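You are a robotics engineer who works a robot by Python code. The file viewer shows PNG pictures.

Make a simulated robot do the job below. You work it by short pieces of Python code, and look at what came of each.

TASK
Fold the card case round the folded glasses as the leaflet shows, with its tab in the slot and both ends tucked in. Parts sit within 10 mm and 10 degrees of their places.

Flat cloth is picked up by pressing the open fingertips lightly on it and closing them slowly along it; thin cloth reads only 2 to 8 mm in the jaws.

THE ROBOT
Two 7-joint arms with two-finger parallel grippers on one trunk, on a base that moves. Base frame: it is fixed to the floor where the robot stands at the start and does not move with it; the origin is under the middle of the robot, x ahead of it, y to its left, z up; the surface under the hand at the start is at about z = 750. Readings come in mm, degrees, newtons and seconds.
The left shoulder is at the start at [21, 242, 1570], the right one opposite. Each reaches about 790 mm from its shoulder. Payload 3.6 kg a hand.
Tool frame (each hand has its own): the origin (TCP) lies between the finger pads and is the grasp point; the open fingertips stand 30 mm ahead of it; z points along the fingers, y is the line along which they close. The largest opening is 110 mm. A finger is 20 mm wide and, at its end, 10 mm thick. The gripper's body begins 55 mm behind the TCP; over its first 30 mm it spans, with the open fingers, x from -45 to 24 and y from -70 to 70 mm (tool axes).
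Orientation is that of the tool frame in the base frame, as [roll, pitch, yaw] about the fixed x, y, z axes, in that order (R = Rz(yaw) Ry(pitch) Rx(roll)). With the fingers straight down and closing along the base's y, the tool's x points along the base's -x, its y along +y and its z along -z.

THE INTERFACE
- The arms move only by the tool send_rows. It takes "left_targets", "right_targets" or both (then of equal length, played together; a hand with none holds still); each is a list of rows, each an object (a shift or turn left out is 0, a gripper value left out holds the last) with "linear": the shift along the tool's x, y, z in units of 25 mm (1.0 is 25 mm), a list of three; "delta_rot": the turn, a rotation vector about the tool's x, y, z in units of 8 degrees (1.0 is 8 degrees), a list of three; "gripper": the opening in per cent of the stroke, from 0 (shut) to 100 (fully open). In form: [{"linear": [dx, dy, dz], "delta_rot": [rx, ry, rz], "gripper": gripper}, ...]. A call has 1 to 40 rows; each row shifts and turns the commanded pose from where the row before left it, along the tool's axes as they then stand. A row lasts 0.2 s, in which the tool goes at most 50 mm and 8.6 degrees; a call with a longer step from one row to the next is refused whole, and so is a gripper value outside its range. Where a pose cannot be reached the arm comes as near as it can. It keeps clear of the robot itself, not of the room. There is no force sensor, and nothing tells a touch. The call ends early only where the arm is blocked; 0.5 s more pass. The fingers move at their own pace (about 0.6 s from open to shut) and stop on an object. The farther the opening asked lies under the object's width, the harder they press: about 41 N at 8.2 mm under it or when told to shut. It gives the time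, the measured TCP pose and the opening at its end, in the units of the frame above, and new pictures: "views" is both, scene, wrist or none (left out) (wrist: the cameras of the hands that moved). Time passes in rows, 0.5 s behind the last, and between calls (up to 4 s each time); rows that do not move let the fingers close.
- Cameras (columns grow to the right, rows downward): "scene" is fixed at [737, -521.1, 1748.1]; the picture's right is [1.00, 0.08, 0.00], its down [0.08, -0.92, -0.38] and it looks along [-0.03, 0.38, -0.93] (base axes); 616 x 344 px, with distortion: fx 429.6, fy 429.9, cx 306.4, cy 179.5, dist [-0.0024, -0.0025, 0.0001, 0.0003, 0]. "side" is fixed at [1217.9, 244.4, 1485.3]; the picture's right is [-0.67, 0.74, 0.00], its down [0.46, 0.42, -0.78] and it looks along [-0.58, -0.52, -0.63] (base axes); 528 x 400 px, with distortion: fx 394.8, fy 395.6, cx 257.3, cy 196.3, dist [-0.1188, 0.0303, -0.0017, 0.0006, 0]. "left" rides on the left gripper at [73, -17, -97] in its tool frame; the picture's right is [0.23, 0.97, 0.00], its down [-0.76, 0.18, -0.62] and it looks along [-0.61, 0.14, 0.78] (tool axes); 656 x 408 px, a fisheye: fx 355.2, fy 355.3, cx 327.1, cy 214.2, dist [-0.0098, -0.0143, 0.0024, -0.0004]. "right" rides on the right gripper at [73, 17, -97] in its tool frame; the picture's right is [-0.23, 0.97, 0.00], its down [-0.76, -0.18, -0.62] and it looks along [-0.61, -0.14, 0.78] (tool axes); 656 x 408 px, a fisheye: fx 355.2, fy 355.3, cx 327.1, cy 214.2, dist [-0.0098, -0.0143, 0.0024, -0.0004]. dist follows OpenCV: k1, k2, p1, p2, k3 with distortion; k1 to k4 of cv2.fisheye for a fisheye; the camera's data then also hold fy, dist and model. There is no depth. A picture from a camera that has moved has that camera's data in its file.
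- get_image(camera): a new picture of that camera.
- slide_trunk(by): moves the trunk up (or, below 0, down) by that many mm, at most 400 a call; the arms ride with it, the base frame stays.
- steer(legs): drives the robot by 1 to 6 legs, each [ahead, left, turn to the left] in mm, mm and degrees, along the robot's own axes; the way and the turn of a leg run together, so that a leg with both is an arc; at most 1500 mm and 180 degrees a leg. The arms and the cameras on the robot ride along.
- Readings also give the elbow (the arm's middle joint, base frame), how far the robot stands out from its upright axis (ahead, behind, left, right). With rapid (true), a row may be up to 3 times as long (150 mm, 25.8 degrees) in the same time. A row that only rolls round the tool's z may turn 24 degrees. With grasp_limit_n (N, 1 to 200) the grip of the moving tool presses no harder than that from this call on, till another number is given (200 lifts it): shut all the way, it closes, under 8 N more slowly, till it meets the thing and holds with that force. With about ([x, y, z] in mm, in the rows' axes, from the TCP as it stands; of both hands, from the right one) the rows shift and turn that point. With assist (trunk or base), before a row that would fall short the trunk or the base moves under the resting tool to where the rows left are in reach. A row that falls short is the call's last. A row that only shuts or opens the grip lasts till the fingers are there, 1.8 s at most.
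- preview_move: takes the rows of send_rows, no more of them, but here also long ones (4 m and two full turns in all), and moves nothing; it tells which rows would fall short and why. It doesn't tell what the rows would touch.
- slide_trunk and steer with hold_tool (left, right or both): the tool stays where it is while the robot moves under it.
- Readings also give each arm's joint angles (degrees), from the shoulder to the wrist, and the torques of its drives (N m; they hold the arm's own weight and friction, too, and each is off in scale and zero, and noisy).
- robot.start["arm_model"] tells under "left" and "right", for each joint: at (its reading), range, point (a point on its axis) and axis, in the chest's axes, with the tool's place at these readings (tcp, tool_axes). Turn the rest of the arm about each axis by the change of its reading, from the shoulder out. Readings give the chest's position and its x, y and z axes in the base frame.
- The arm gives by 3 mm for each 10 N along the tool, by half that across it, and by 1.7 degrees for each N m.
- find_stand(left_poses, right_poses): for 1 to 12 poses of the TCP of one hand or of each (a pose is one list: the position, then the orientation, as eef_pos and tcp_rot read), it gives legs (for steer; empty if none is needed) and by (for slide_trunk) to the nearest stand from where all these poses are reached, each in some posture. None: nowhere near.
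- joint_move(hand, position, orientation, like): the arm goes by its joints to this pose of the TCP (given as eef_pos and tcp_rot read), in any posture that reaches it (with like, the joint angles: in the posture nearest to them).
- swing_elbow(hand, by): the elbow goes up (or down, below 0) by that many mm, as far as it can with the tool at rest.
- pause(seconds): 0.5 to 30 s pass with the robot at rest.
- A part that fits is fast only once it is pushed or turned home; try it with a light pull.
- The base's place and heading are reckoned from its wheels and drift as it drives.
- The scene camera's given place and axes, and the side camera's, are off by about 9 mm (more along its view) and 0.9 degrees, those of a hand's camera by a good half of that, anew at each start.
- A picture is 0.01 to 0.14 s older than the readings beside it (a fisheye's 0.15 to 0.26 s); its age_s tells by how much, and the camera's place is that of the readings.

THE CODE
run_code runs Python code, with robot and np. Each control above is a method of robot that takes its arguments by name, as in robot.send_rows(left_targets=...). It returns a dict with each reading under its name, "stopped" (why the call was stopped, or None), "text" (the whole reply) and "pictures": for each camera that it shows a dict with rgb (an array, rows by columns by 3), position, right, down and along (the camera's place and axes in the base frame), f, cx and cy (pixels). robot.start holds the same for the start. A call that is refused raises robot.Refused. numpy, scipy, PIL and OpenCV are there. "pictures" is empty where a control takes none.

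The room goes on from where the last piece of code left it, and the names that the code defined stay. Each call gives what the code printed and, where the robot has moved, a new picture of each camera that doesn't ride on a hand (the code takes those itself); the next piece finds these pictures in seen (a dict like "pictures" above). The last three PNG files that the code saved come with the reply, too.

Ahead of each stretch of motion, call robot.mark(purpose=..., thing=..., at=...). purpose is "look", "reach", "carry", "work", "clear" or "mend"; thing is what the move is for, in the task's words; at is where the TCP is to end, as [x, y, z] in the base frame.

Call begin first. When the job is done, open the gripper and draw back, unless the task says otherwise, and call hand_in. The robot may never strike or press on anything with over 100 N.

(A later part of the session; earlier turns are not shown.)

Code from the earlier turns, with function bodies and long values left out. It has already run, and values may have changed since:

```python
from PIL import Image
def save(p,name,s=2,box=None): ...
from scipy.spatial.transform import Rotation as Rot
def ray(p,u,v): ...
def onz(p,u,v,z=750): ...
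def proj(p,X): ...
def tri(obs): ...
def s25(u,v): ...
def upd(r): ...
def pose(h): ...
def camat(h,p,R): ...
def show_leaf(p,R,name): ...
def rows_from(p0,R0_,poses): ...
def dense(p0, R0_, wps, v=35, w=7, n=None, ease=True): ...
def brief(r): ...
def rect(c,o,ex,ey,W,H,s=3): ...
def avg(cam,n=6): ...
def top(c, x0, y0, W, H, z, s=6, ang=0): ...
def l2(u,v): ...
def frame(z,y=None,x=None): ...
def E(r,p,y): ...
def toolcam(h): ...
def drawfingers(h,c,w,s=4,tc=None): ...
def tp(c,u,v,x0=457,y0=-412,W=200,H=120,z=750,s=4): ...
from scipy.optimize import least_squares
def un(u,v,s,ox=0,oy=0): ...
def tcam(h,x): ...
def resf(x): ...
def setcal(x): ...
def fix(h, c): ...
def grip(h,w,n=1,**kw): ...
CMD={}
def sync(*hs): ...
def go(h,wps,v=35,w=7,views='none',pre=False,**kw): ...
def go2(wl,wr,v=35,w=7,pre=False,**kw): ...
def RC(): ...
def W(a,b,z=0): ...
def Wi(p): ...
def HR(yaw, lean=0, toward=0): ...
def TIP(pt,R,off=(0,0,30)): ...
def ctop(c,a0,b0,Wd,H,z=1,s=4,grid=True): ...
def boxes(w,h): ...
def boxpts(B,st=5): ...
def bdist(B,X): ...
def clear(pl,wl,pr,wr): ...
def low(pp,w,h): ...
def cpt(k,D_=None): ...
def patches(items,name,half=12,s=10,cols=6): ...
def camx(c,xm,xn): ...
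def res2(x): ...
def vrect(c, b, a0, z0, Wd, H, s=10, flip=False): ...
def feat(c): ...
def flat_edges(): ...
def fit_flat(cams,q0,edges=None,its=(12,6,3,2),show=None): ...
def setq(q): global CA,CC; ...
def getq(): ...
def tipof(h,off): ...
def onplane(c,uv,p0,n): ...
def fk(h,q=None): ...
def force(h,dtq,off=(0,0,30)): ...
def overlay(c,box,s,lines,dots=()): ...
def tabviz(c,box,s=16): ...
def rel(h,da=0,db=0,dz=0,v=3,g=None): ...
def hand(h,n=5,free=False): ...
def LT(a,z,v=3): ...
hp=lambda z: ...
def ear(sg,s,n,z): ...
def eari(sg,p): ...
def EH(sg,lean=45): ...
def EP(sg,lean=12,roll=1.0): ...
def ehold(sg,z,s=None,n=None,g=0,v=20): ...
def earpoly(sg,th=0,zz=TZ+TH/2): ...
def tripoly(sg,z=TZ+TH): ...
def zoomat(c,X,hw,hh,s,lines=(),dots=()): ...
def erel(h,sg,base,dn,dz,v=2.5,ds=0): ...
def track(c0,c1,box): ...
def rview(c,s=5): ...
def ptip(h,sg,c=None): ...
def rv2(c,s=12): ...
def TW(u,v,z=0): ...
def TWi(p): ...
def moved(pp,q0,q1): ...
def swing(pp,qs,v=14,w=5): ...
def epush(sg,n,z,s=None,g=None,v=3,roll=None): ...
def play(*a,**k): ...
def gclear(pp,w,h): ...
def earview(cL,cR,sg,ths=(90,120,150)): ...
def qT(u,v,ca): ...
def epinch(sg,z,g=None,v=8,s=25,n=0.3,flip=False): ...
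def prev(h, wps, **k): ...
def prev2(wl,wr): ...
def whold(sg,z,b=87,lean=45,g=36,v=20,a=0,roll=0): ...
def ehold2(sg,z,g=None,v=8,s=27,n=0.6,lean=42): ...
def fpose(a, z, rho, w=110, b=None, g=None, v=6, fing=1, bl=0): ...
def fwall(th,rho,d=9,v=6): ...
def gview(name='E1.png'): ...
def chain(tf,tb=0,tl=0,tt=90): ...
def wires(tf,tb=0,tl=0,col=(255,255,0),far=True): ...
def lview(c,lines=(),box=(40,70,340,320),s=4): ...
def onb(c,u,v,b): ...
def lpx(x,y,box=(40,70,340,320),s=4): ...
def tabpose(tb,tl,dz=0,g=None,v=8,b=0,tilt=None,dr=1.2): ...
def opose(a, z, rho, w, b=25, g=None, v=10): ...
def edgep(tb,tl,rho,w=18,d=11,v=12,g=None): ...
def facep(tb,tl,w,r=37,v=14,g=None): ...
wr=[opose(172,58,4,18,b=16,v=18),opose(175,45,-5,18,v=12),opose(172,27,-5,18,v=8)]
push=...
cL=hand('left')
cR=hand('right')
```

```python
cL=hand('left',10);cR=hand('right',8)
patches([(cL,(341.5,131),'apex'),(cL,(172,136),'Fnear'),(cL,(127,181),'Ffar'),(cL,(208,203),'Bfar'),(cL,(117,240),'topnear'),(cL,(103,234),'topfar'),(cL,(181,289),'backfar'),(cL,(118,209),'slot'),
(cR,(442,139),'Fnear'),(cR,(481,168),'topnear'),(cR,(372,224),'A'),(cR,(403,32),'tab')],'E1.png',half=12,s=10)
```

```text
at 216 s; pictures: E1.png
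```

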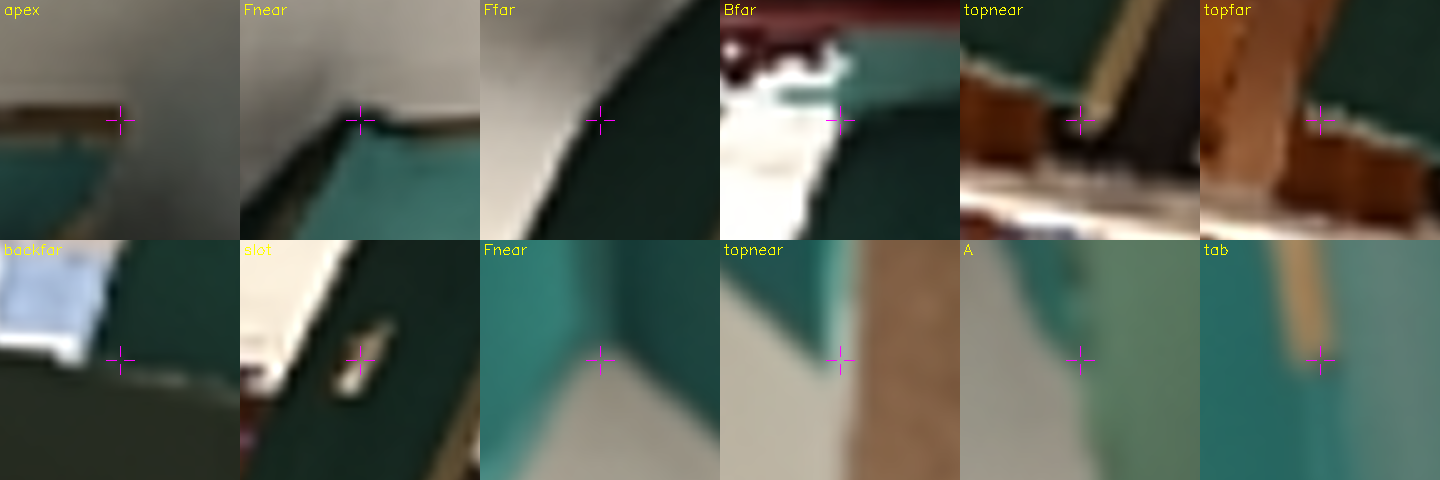

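```python
import copy
def percam(c,x):
    d=dict(c);R=Rot.from_rotvec(x[3:6],degrees=True);d['position']=c['position']+x[:3]
    for k in('right','down','along'):d[k]=R.apply(c[k])
    return d
def fw(tf,L,b,off=0): t=np.radians(tf);return W(-40.5-L*np.cos(t)-off*np.sin(t),b,1.25+L*np.sin(t)-off*np.cos(t))
def res(x):
    c=percam(cL,x);tf,L=x[6:8]
    X=[W(0,147.15,1.25),W(-40.5,81.7,1.25),W(-41,-81.7,1),W(40.5,-81.7,1.6),fw(tf,L,81.7),fw(tf,L,-81.7,.4)]
    U=[(342,131),(171.8,136.3),(126.3,179.5),(208,202.5),(118,240.8),(101.5,232.5)]
    return np.r_[(proj(c,np.array(X))-U).ravel()/.5,x[:3]/2.5,x[3:6]/.5]
so=least_squares(res,np.r_[np.zeros(6),77,49.5]);print(so.x.round(2),so.fun.round(1))
LC=percam(cL,so.x);LCrel=(Wi(LC['position']),[RC().inv().apply(LC[k]) for k in('right','down','along')])
def lcam(n=6):
    c=dict(hand('left',n));c['position']=W(*LCrel[0])
    for k,v in zip(('right','down','along'),LCrel[1]):c[k]=RC().apply(v)
    return c
p=onb(LC,178.3,289,-81.7);print(p,np.degrees(np.arctan2(p[2]-1.25,p[0]-40.5)),onb(LC,118.3,209,0),LCrel[0])
ed=[((-90,0),)]
print(onb(cR,442,137.5,81.7),onb(cR,479.5,169.5,81.7),onb(cR,371,224.5,81.7),Wi(cR['position']),Wi(cR['tp'][0]+cR['tp'][1].apply([0,19,30])))
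```

```text
[ 0.4 -0.1  0.3  0.2  0.2  0.7 75.5 50.1] [-0.3  0.9 -0.7 -1.3 -0.5  0.6  2.4 -0.5  0.7 -0.4 -1.5  0.8  0.2 -0.   0.1  0.3  0.4  1.3]
[ 25.1 -81.7  85.1] 100.43431175698127 [-48.9   0.   32. ] [-68.2 232.   47. ]
[-44.2  81.7   0.7] [-56.6  81.7  50. ] [18.6 81.7 84.7] [ 12.9 -47.9 234.1] [  5.6  24.5 110.6]
at 216 s; pictures: none, as the robot has not moved
```

```python
qf=getq();sh=RC().apply([-3.3,0,0]);setq(qf+[sh[0],sh[1],0])
def cur_inner(w): p,R=CMD['right'];return Wi(p+R.apply([0,w/2,30]))
print(cur_inner(18))
def roof(pts,w0,b=25,pre=False,rho0=0):
    # pts: (a,z of the front finger's inner tip edge, opening, speed[, rho])
    P0=cur_inner(w0);prev=np.array([P0[0],P0[2],w0,rho0]);T=[0];K=[prev]
    for p in pts:
        k=np.array([p[0],p[1],p[2],p[4] if len(p)>4 else 0.]);T.append(T[-1]+max(np.hypot(*(k-K[-1])[:2])/p[3],abs(k[2]-K[-1][2])/12,abs(k[3]-K[-1][3])/4));K.append(k)
    N=int(np.ceil(T[-1]+1));wt=np.ones(N);wt[0]=.5;wt[-1]=.5;ts=np.cumsum(wt)/wt.sum()*T[-1];K=np.array(K);rows=[];wl=w0
    for i,t in enumerate(ts):
        k=[np.interp(t,T,K[:,j]) for j in range(4)];g=None
        if abs(k[2]-wl)>=3.2 and (abs(K[-1][2]-k[2])>=3.2 or abs(K[-1][2]-k[2])<1e-6): g=wl=k[2]
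        elif i==N-1 and abs(k[2]-wl)>.5: g=wl=k[2]
        rows.append((*fpose(k[0],k[1],k[3],w=wl,b=b)[:2],g))
    return play(None,rows,pre=pre)
robot.mark(purpose='work',thing='back wall and lid of the card case',at=fpose(-54,56,0,w=56,b=25)[0].round().tolist())
r=roof([(-10.3,101.1,40,10),(-37,79,56,10)],18)
cL=lcam();cR=hand('right')
Image.fromarray(lview(cL,wires(75.5,126,42))).save('L.png');Image.fromarray(overlay(cR,np.array([0,0,656,408]),2,wires(75.5,126,42))).save('R.png')
print(Wi(cR['tp'][0]+cR['tp'][1].apply([0,28,30])))
```

```text
[ 18.5  25.  110.2]
t218.4 right [ 889.9 -215.8  858.6] [179.9, -0.1, 76.7] g 55.8 err [-1.3  2.2 -0.4] [ 0.1 -0.1 -0. ] 
    q [45.9, 27.1, -62.7, 116.7, 99.2, -135.7, 32.2] tq [11.34, 0.37, 4.87, 3.37, -0.02, 0.01, -0.21]
[-36.2  23.9  79.4]
at 218 s; pictures: scene, side, L.png, R.png
```

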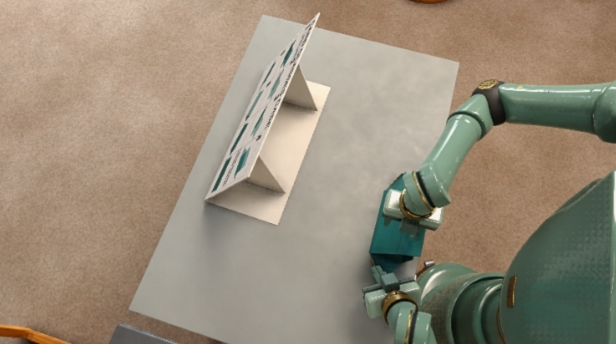

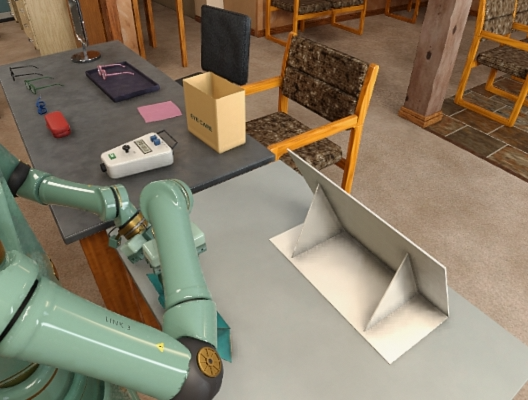

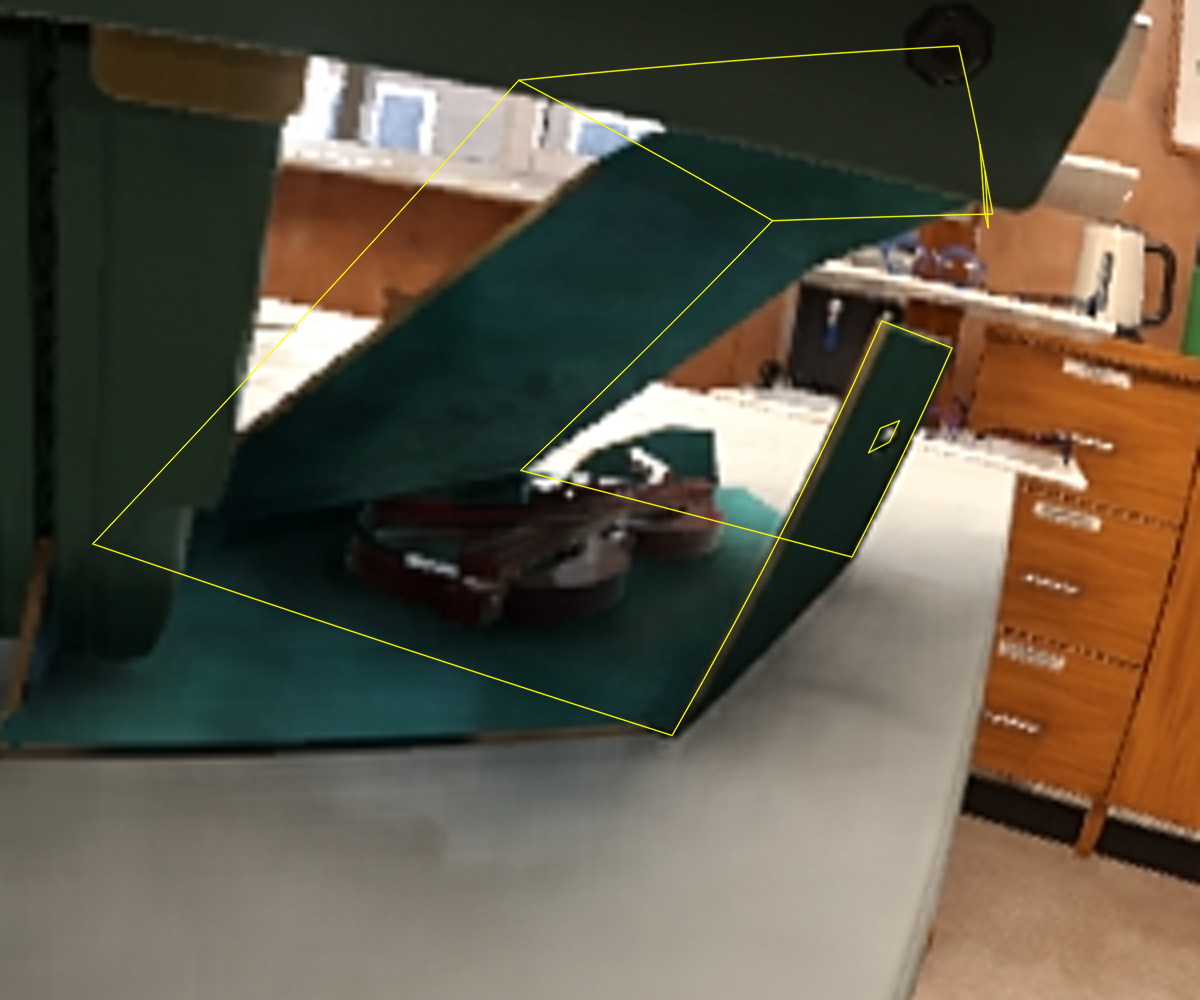

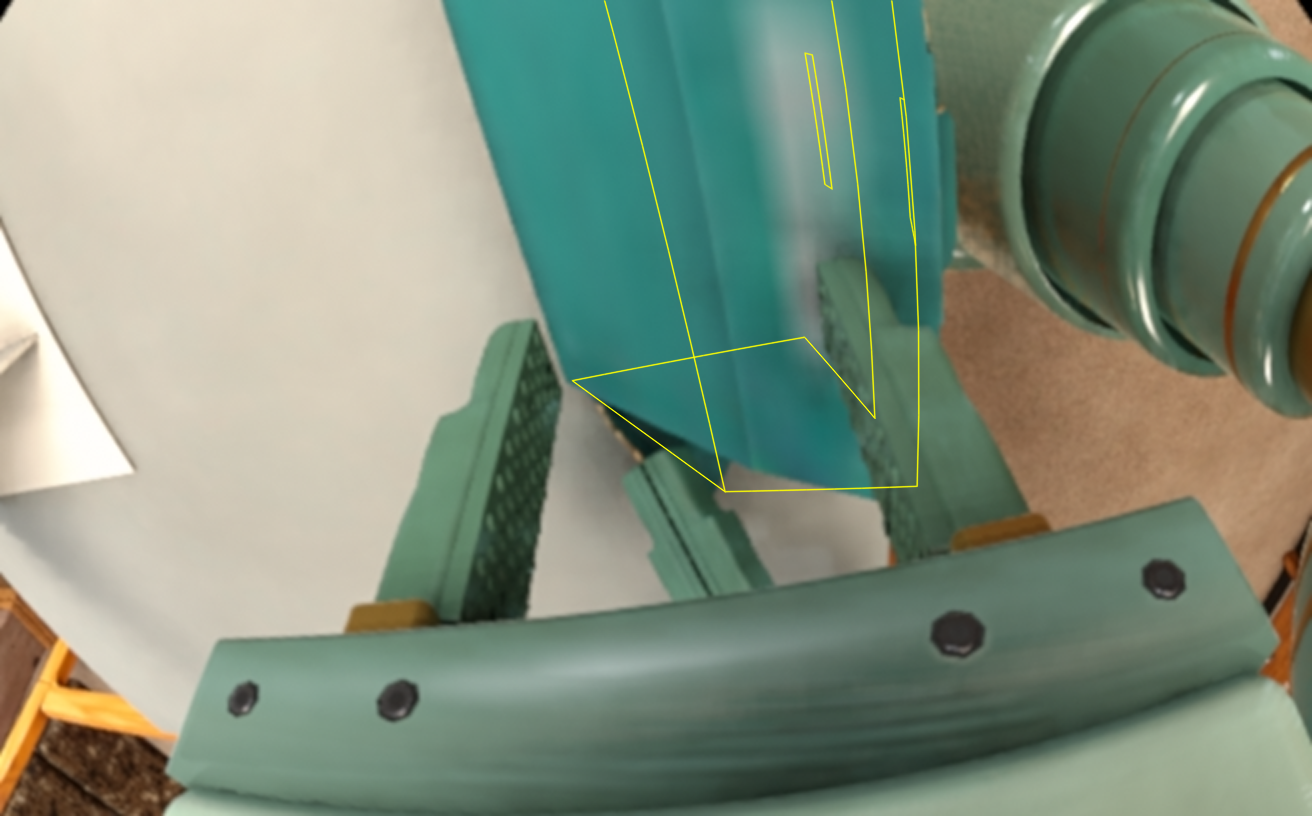

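```python
def ang(p,o): return round(float(np.degrees(np.arctan2(p[2]-o[1],p[0]-o[0]))%360),1),round(float(np.hypot(p[2]-o[1],p[0]-o[0])),1)
B=(40.5,1.25);F=(-40.5,1.25)
for xy,b in(((598,163),81.7),((400,320),81.7),((660,131),81.7),((815,268),-81.7),((960,207),-81.7)):
    p=onb(cL,*lpx(*xy),b);print(p,ang(p,B))
for uv in((374,233.5),(438,249),(285,191)):
    p=onb(cR,*uv,81.7);print(p,ang(p,B))
Image.fromarray(lview(cL,wires(75.5,134,17))).save('L.png');Image.fromarray(overlay(cR,np.array([200,0,560,300]),3,wires(75.5,134,17))).save('R.png')
```

```text
[-18.9  81.7  60. ] (135.3, 83.5)
[ 2.  81.7 38.6] (135.9, 53.7)
[-25.5  81.7  64.5] (136.2, 91.4)
[-19.4 -81.7  59.6] (135.8, 83.6)
[-49.8 -81.7  78.4] (139.5, 118.8)
[-15.2  81.7  60.4] (133.2, 81.2)
[-46.1  81.7  80.2] (137.7, 117.2)
[40.9 81.7  2.5] (74.7, 1.3)
at 218 s; pictures: L.png, R.png
```

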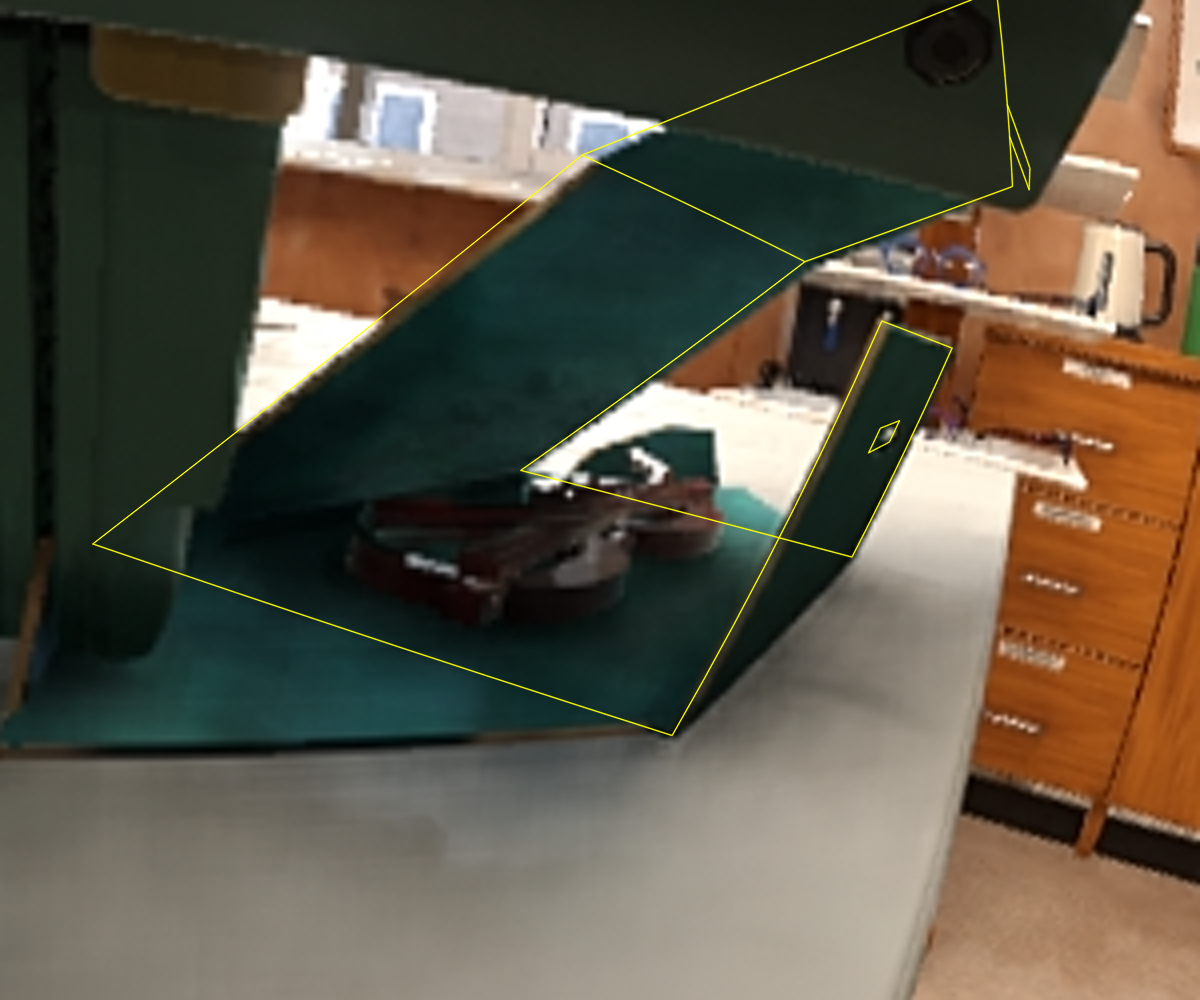

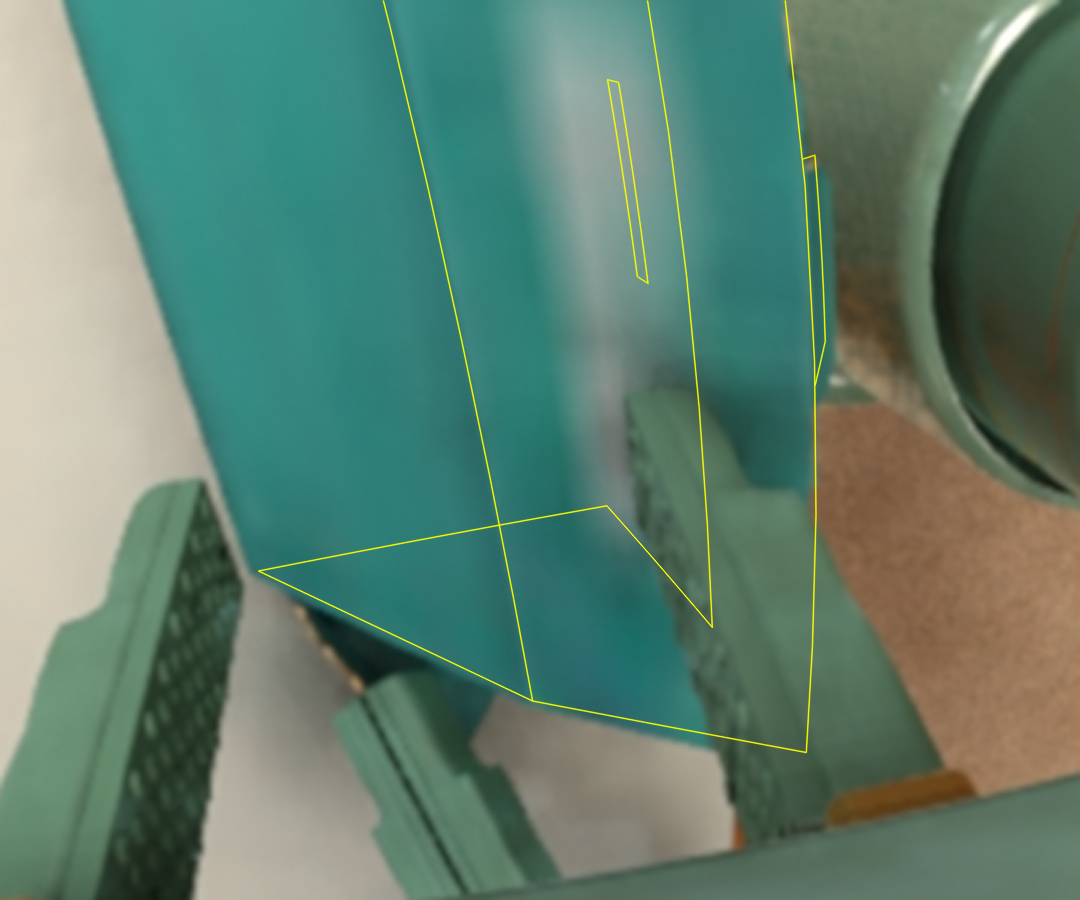

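```python
robot.mark(purpose='reach',thing='lid, to crease it',at=fpose(70,140,0,w=40,b=40)[0].round().tolist())
r=roof([(-8,102,56,16),(30,116,56,20),(62,119,56,18),(80,120,56,12),(82,138,56,12)],56)
cL=lcam();cR=hand('right',free=True)
Image.fromarray(lview(cL,wires(75.5,68,8))).save('L.png');Image.fromarray(overlay(cR,np.array([0,0,656,408]),2,wires(75.5,68,8))).save('R.png')
```

```text
t221.2 right [ 774.8 -189.9  917.5] [179.9, -0.1, 76.7] g 55.8 err [-0.6  0.7 -0.5] [ 0.1 -0.1 -0. ] 
    q [60.2, 19.3, -56.4, 94.2, 107.9, -139.0, 21.0] tq [15.22, -0.16, 5.53, 2.91, -0.05, 0.0, -0.15]
at 221 s; pictures: scene, side, L.png, R.png
```

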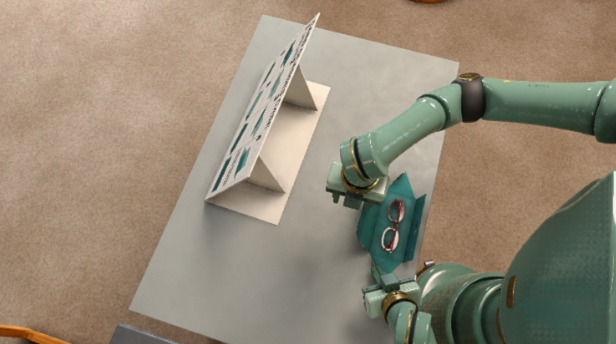

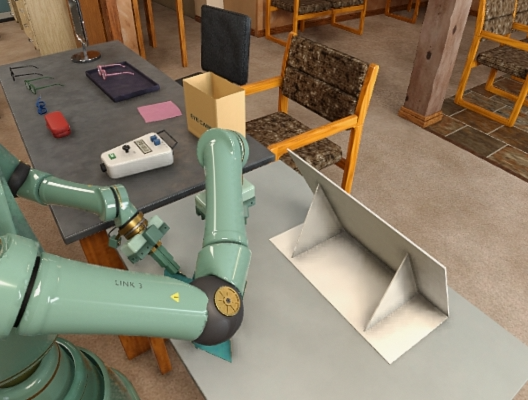

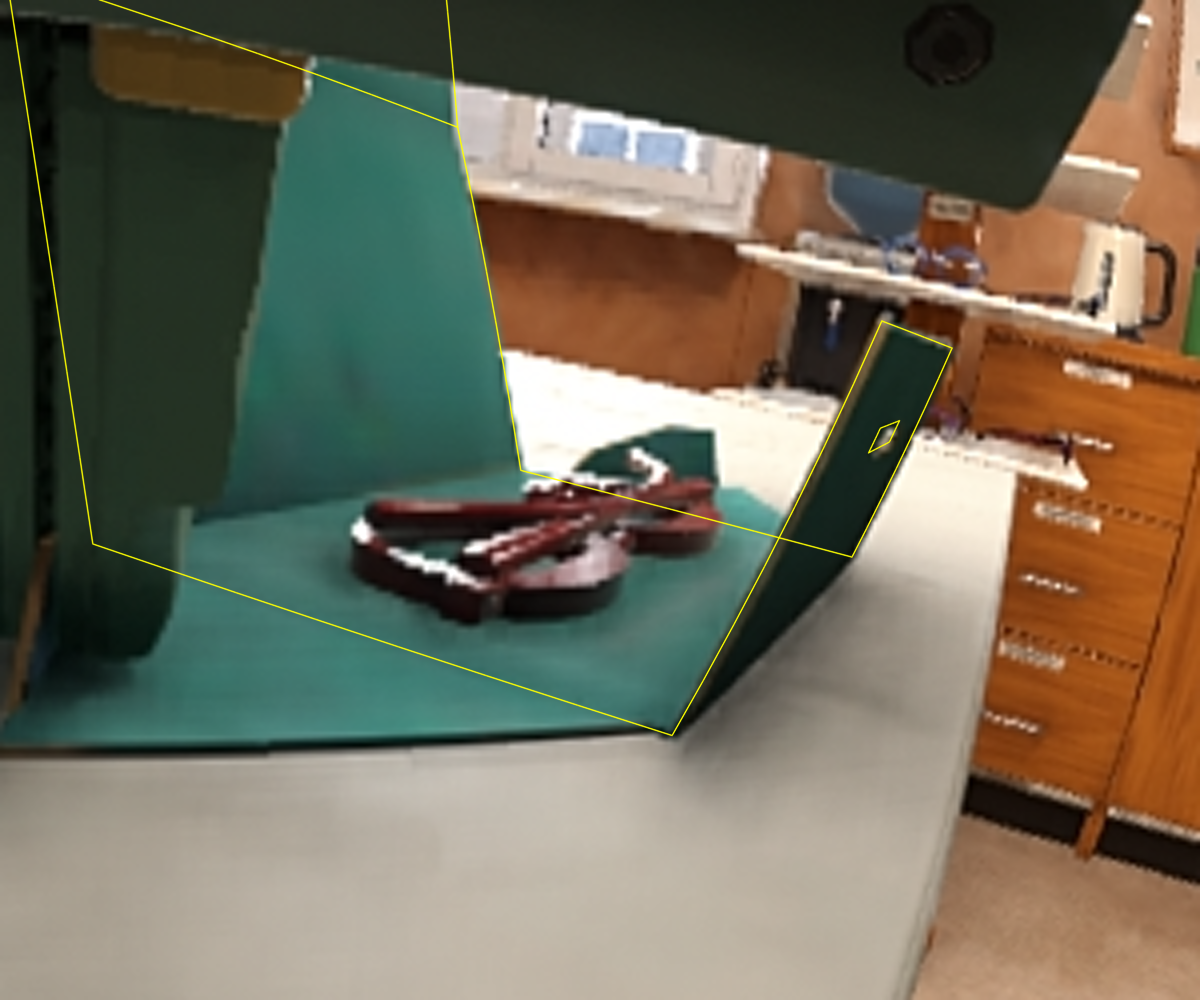

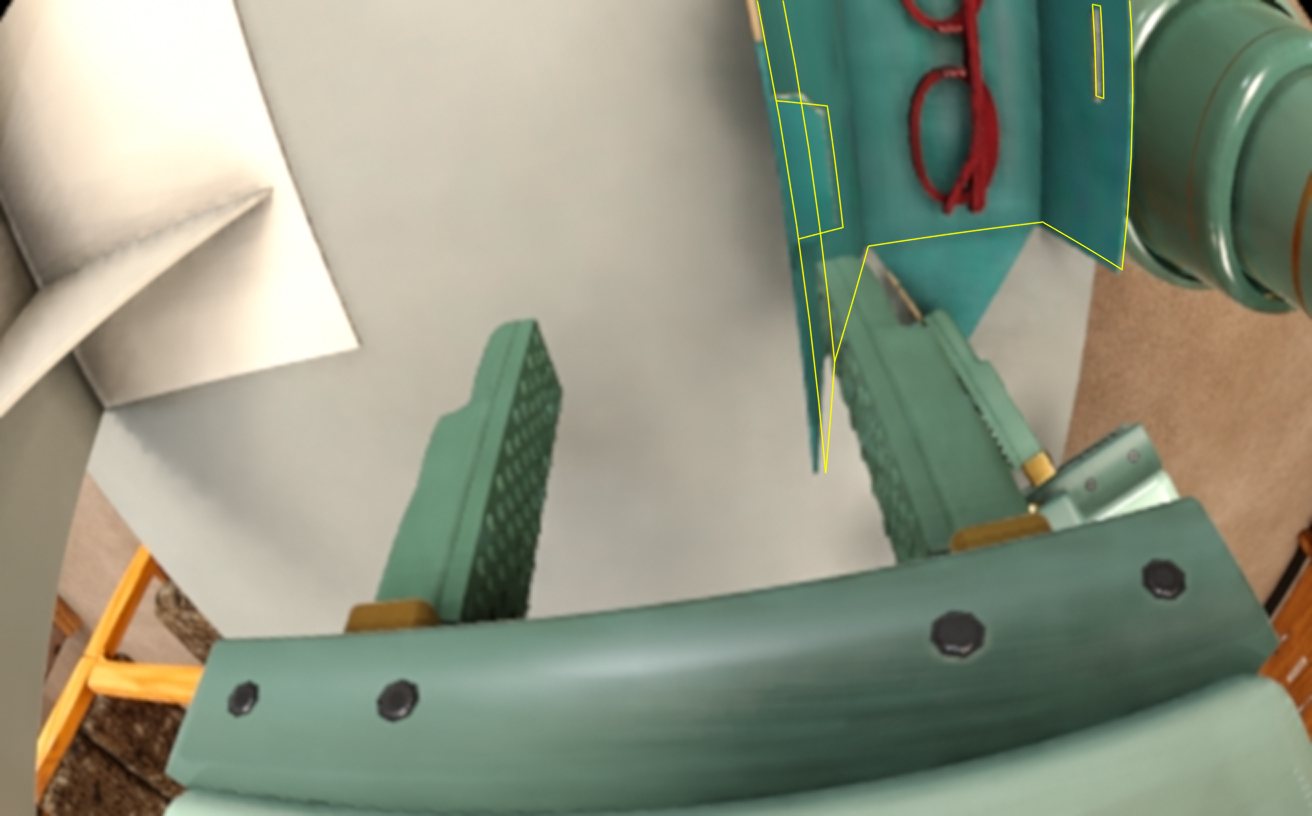

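```python
def lidpose(tb,tl,r=22,g=None,v=10,b=42,comp=0):
    c=chain(0,tb,tl);t=np.radians(tb+tl);p=c['A']+r*np.array([np.cos(t),np.sin(t)])+[1,0]-comp*np.array([np.cos(np.radians(tb)),np.sin(np.radians(tb))]);return fpose(p[0],p[1],tb+tl-90,w=0,b=b,g=g,v=v)
wr=[lidpose(68,7,61,g=28,v=14),lidpose(68,7,22,v=12)]
bend=[lidpose(68-20*(i/8)**1.3,7+97*i/8,comp=.6*min(i,2)/2) for i in range(1,9)]
r=go('right',wr+bend,pre=True)
print([clear(pose('left'),0,x[:2],0).min() for x in wr+bend])
TOP=np.array([W(-53,b,50) for b in np.linspace(-80,80,17)])
print([bdist(boxes(0,'right'),x[1].inv().apply(TOP-x[0])).min().round() for x in bend])
r=go('right',wr,w=5)
grip('right',0)
cL=lcam();cR=hand('right')
Image.fromarray(overlay(cR,np.array([0,0,656,408]),2,wires(75.5,68,7))).save('R.png');Image.fromarray(lview(cL,wires(75.5,68,8))).save('L.png')
```

```text
PRE: every row is in reach
[np.float64(118.0), np.float64(107.0), np.float64(93.0), np.float64(78.0), np.float64(62.0), np.float64(48.0), np.float64(32.0), np.float64(21.0), np.float64(15.0), np.float64(15.0)]
[np.float64(129.0), np.float64(126.0), np.float64(114.0), np.float64(93.0), np.float64(71.0), np.float64(49.0), np.float64(30.0), np.float64(11.0)]
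t223.1 right [ 793.9 -212.1  876.3] [165.1, -0.2, 76.7] g 27.9 err [-1.1  0.6 -1.7] [ 0.2  0.1 -0. ] 
    q [61.7, 15.8, -62.7, 82.1, 117.6, -136.8, 18.8] tq [15.37, -0.83, 5.64, 3.17, 0.07, 0.08, -0.22]
t 224.5 stopped None
 left [848.1, -321.7, 778.9] [179.7, 42.9, -73.8] g0.3 q[19.0, 25.7, -53.0, 109.2, 44.7, -60.7, 10.7]
 right [794.2, -211.8, 877.6] [165.2, -0.3, 76.6] g0.9 q[61.8, 15.8, -62.8, 82.3, 117.5, -136.7, 19.1]
at 225 s; pictures: scene, side, R.png, L.png
```

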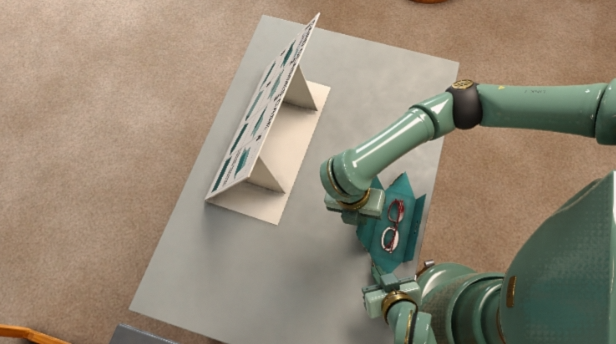

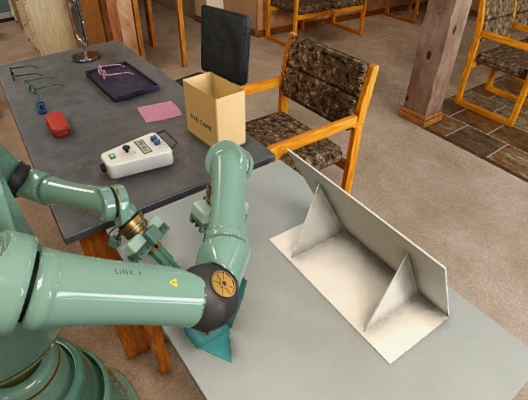

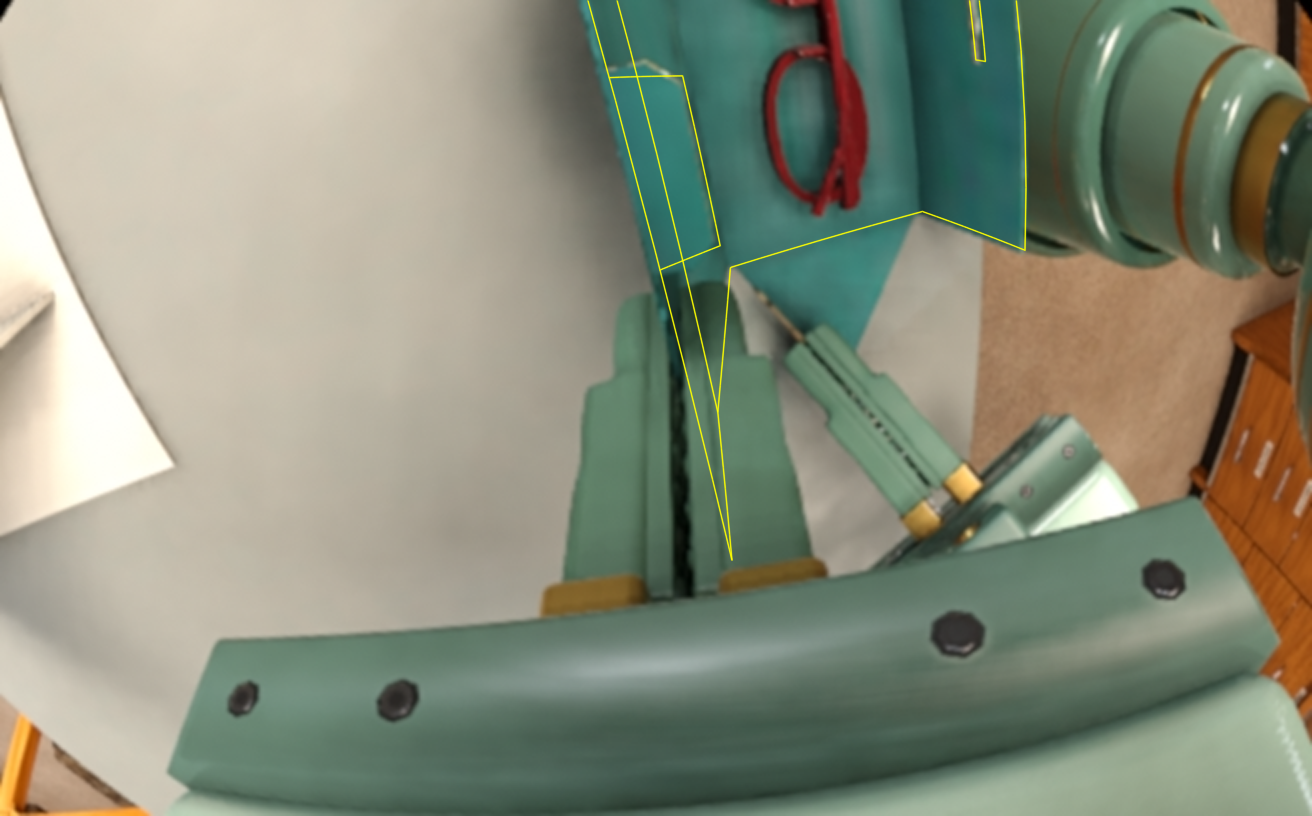

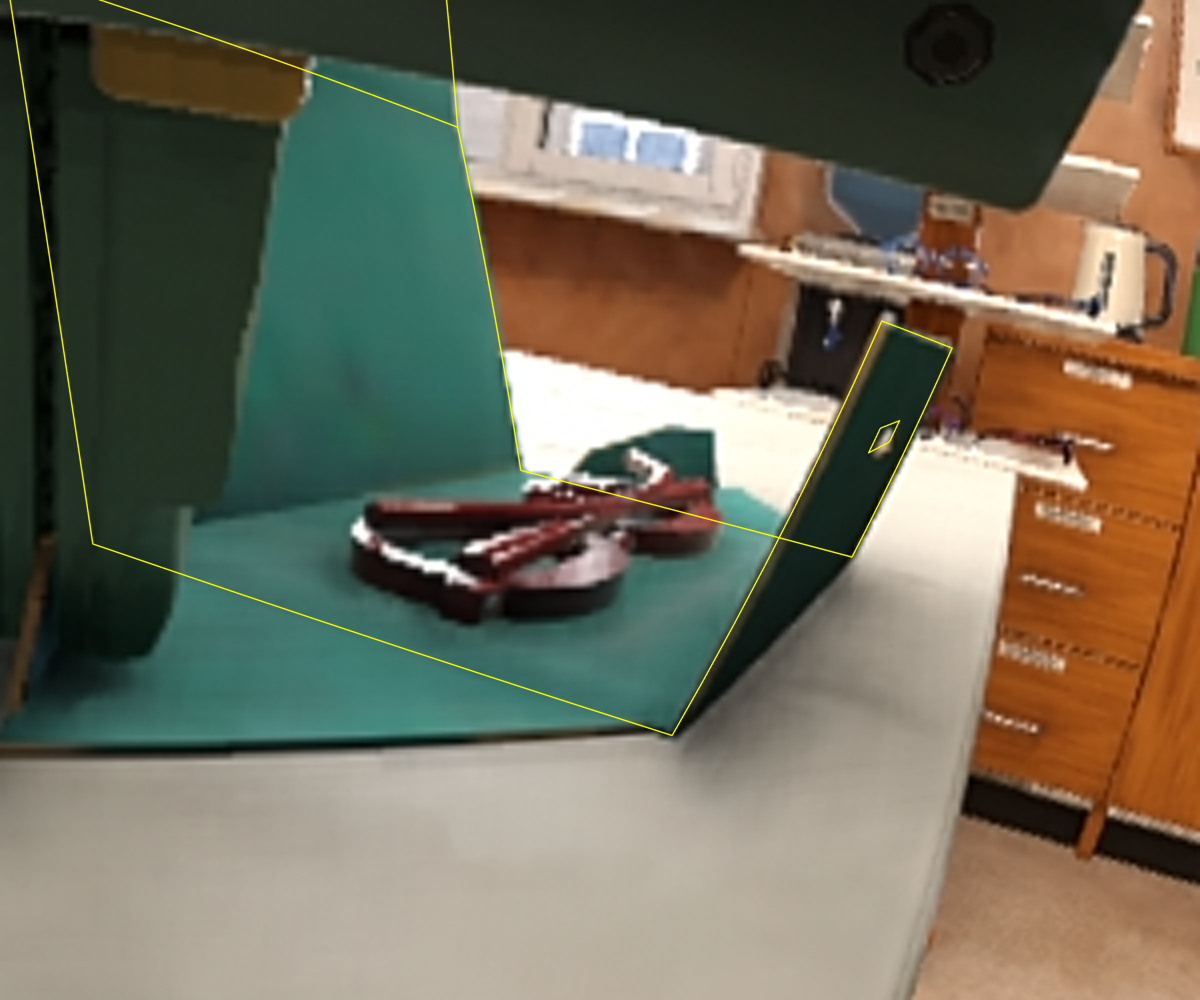

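```python
robot.mark(purpose='work',thing='lid crease of the card case',at=bend[-1][0].round().tolist())
r=go('right',bend[:5],w=6.5)
cL=lcam();cR=hand('right')
tb,tl=68-20*(5/8)**1.3,7+97*5/8;print(tb,tl)
Image.fromarray(overlay(cR,np.array([0,0,656,408]),2,wires(75.5,tb,tl))).save('R.png');Image.fromarray(lview(cL,wires(75.5,tb,tl))).save('L.png')
```

```text
t226.6 right [ 823.3 -219.6  865. ] [-144.9, 0.1, 76.7] g 0.9 err [-0.5 -0.1  2.2] [-0.   0.3 -0. ] 
    q [42.7, 26.5, -69.8, 119.9, 47.8, -116.0, 20.9] tq [9.37, 1.1, 3.97, 2.87, -0.08, -0.39, -0.19]
57.14389542362696 67.625
at 227 s; pictures: scene, side, R.png, L.png
```

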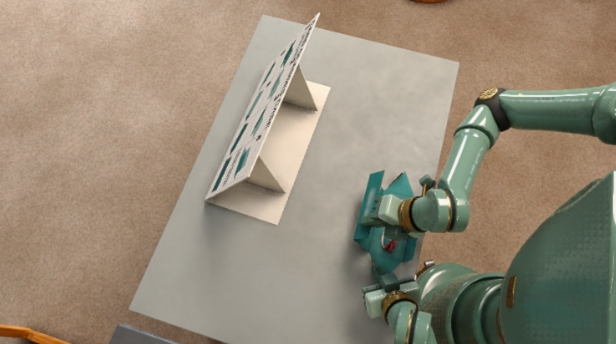

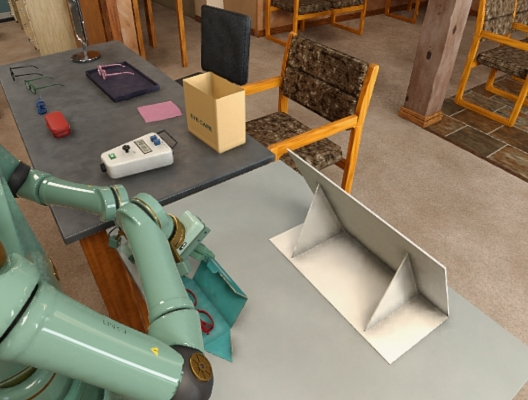

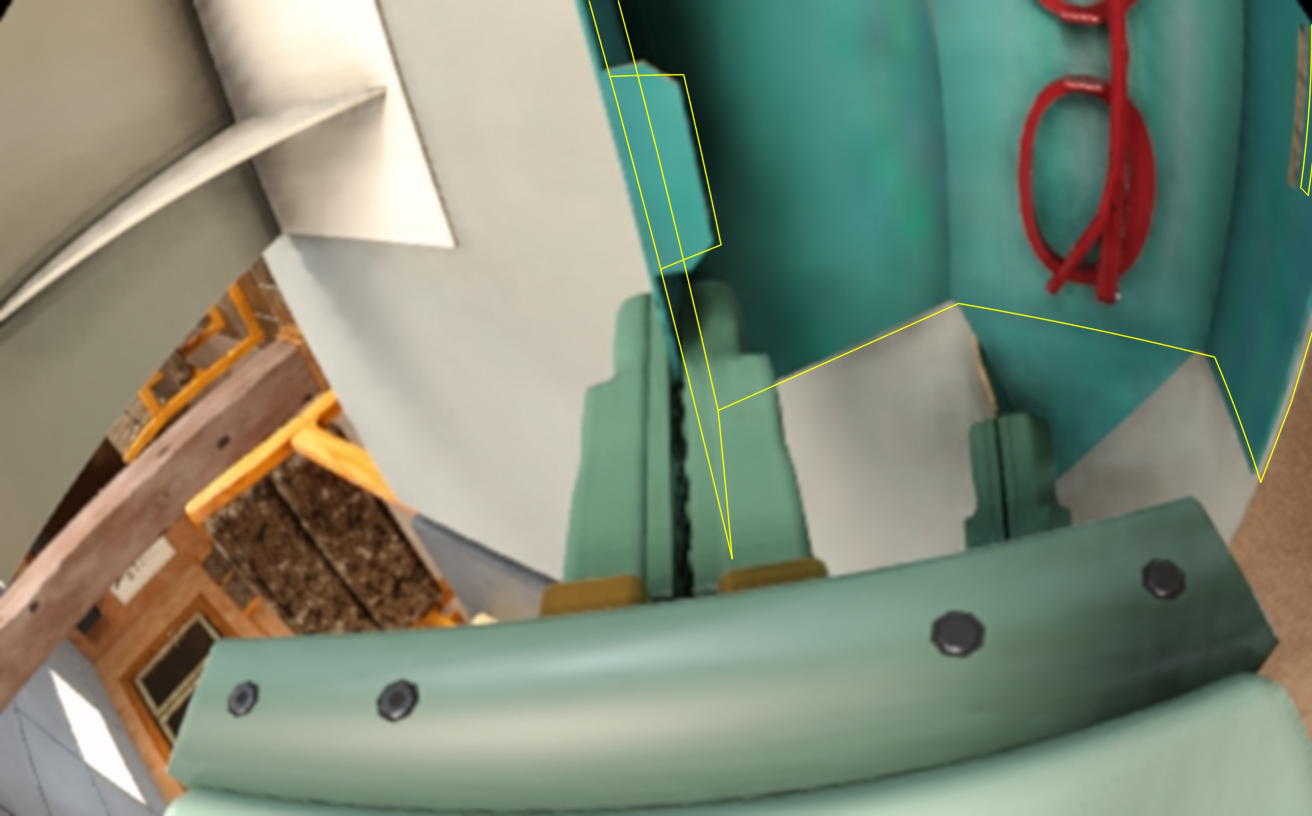

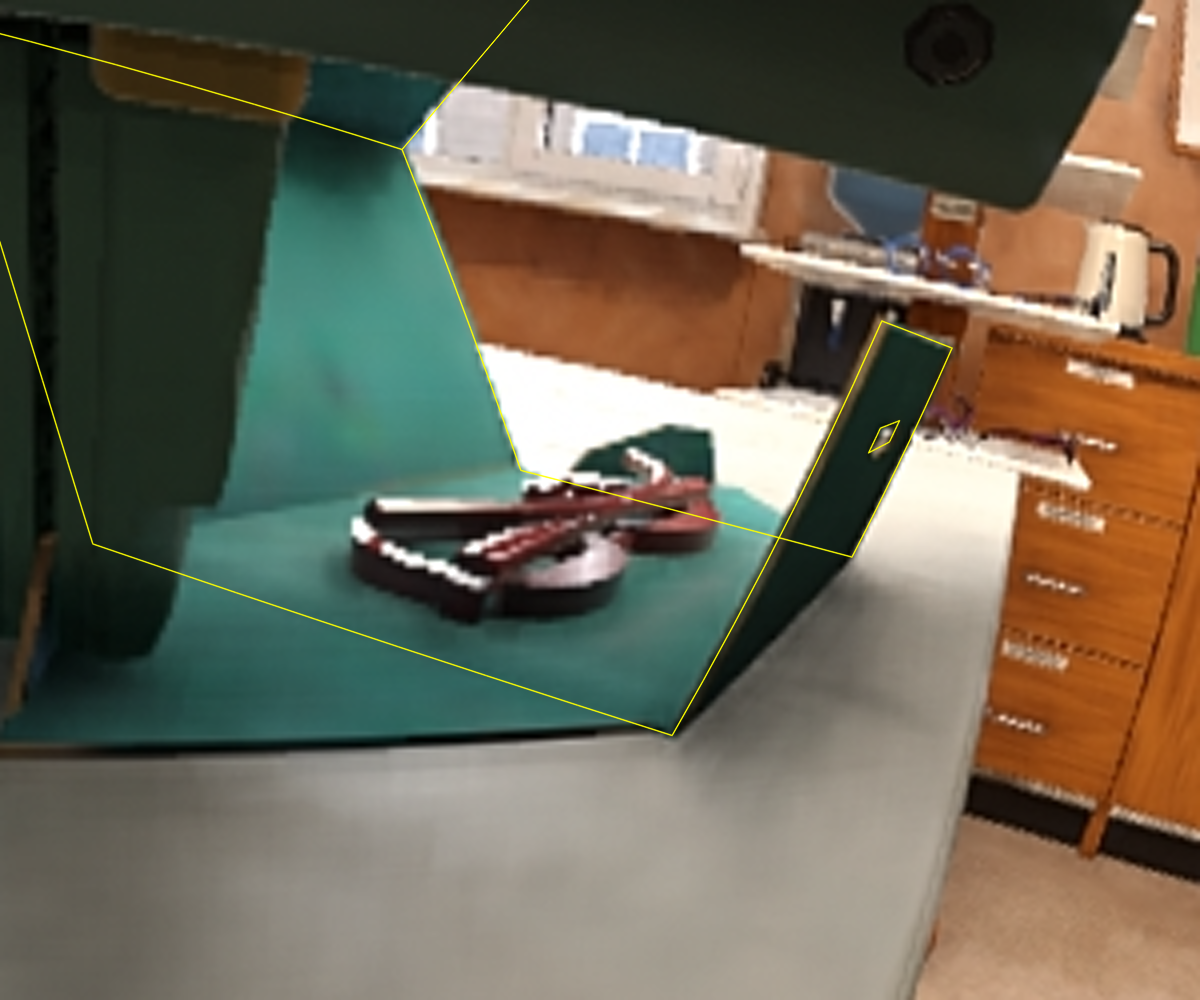

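```python
bend2=[lidpose(68-20*(i/8)**1.3,7+98*i/8,comp=-.6) for i in range(6,9)]
r=go('right',bend2,w=6)
cL=lcam();Image.fromarray(lview(cL,wires(75.5,48,105))).save('L0.png')
if not r.get('bad'):
    back=[lidpose(54,88,comp=-.6),lidpose(61,70,comp=-.6),lidpose(68,55,comp=-.4)]
    r=go('right',back,w=7)
    robot.mark(purpose='clear',thing='lid',at=lidpose(68,55,62)[0].round().tolist())
    grip('right',30)
cL=lcam();cR=hand('right',free=True)
Image.fromarray(overlay(cR,np.array([0,0,656,408]),2,wires(75.5,68,55))).save('R.png');Image.fromarray(lview(cL,wires(75.5,68,55))).save('L.png')
```

```text
t228.1 right [ 829.4 -220.3  836.8] [-116.7, 0.2, 77.0] g 0.9 err [0.3 0.5 0.2] [-0.1  0.3  0.3] 
    q [38.4, 29.2, -86.8, 115.0, 0.5, -101.4, 31.0] tq [7.76, 2.36, 4.28, 3.07, -0.65, -1.15, -0.19]
t229.8 right [ 832.8 -221.4  870.2] [-146.9, 0.1, 76.5] g 0.5 err [-2.7  0.9 -1.5] [-0.1  0.1 -0.2] 
    q [39.4, 25.0, -65.5, 122.1, 51.2, -121.7, 20.6] tq [8.93, 0.72, 3.55, 3.87, -0.19, -0.15, -0.44]
t 230.5 stopped None
 left [848.2, -320.7, 780.5] [179.9, 42.9, -73.9] g0.3 q[19.0, 25.7, -53.0, 109.3, 44.9, -60.9, 10.7]
 right [834.3, -221.3, 870.5] [-146.9, 0.0, 76.8] g29.6 q[39.4, 25.3, -65.7, 122.2, 50.9, -121.2, 20.3]
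at 231 s; pictures: scene, side, L0.png, R.png, L.png
```

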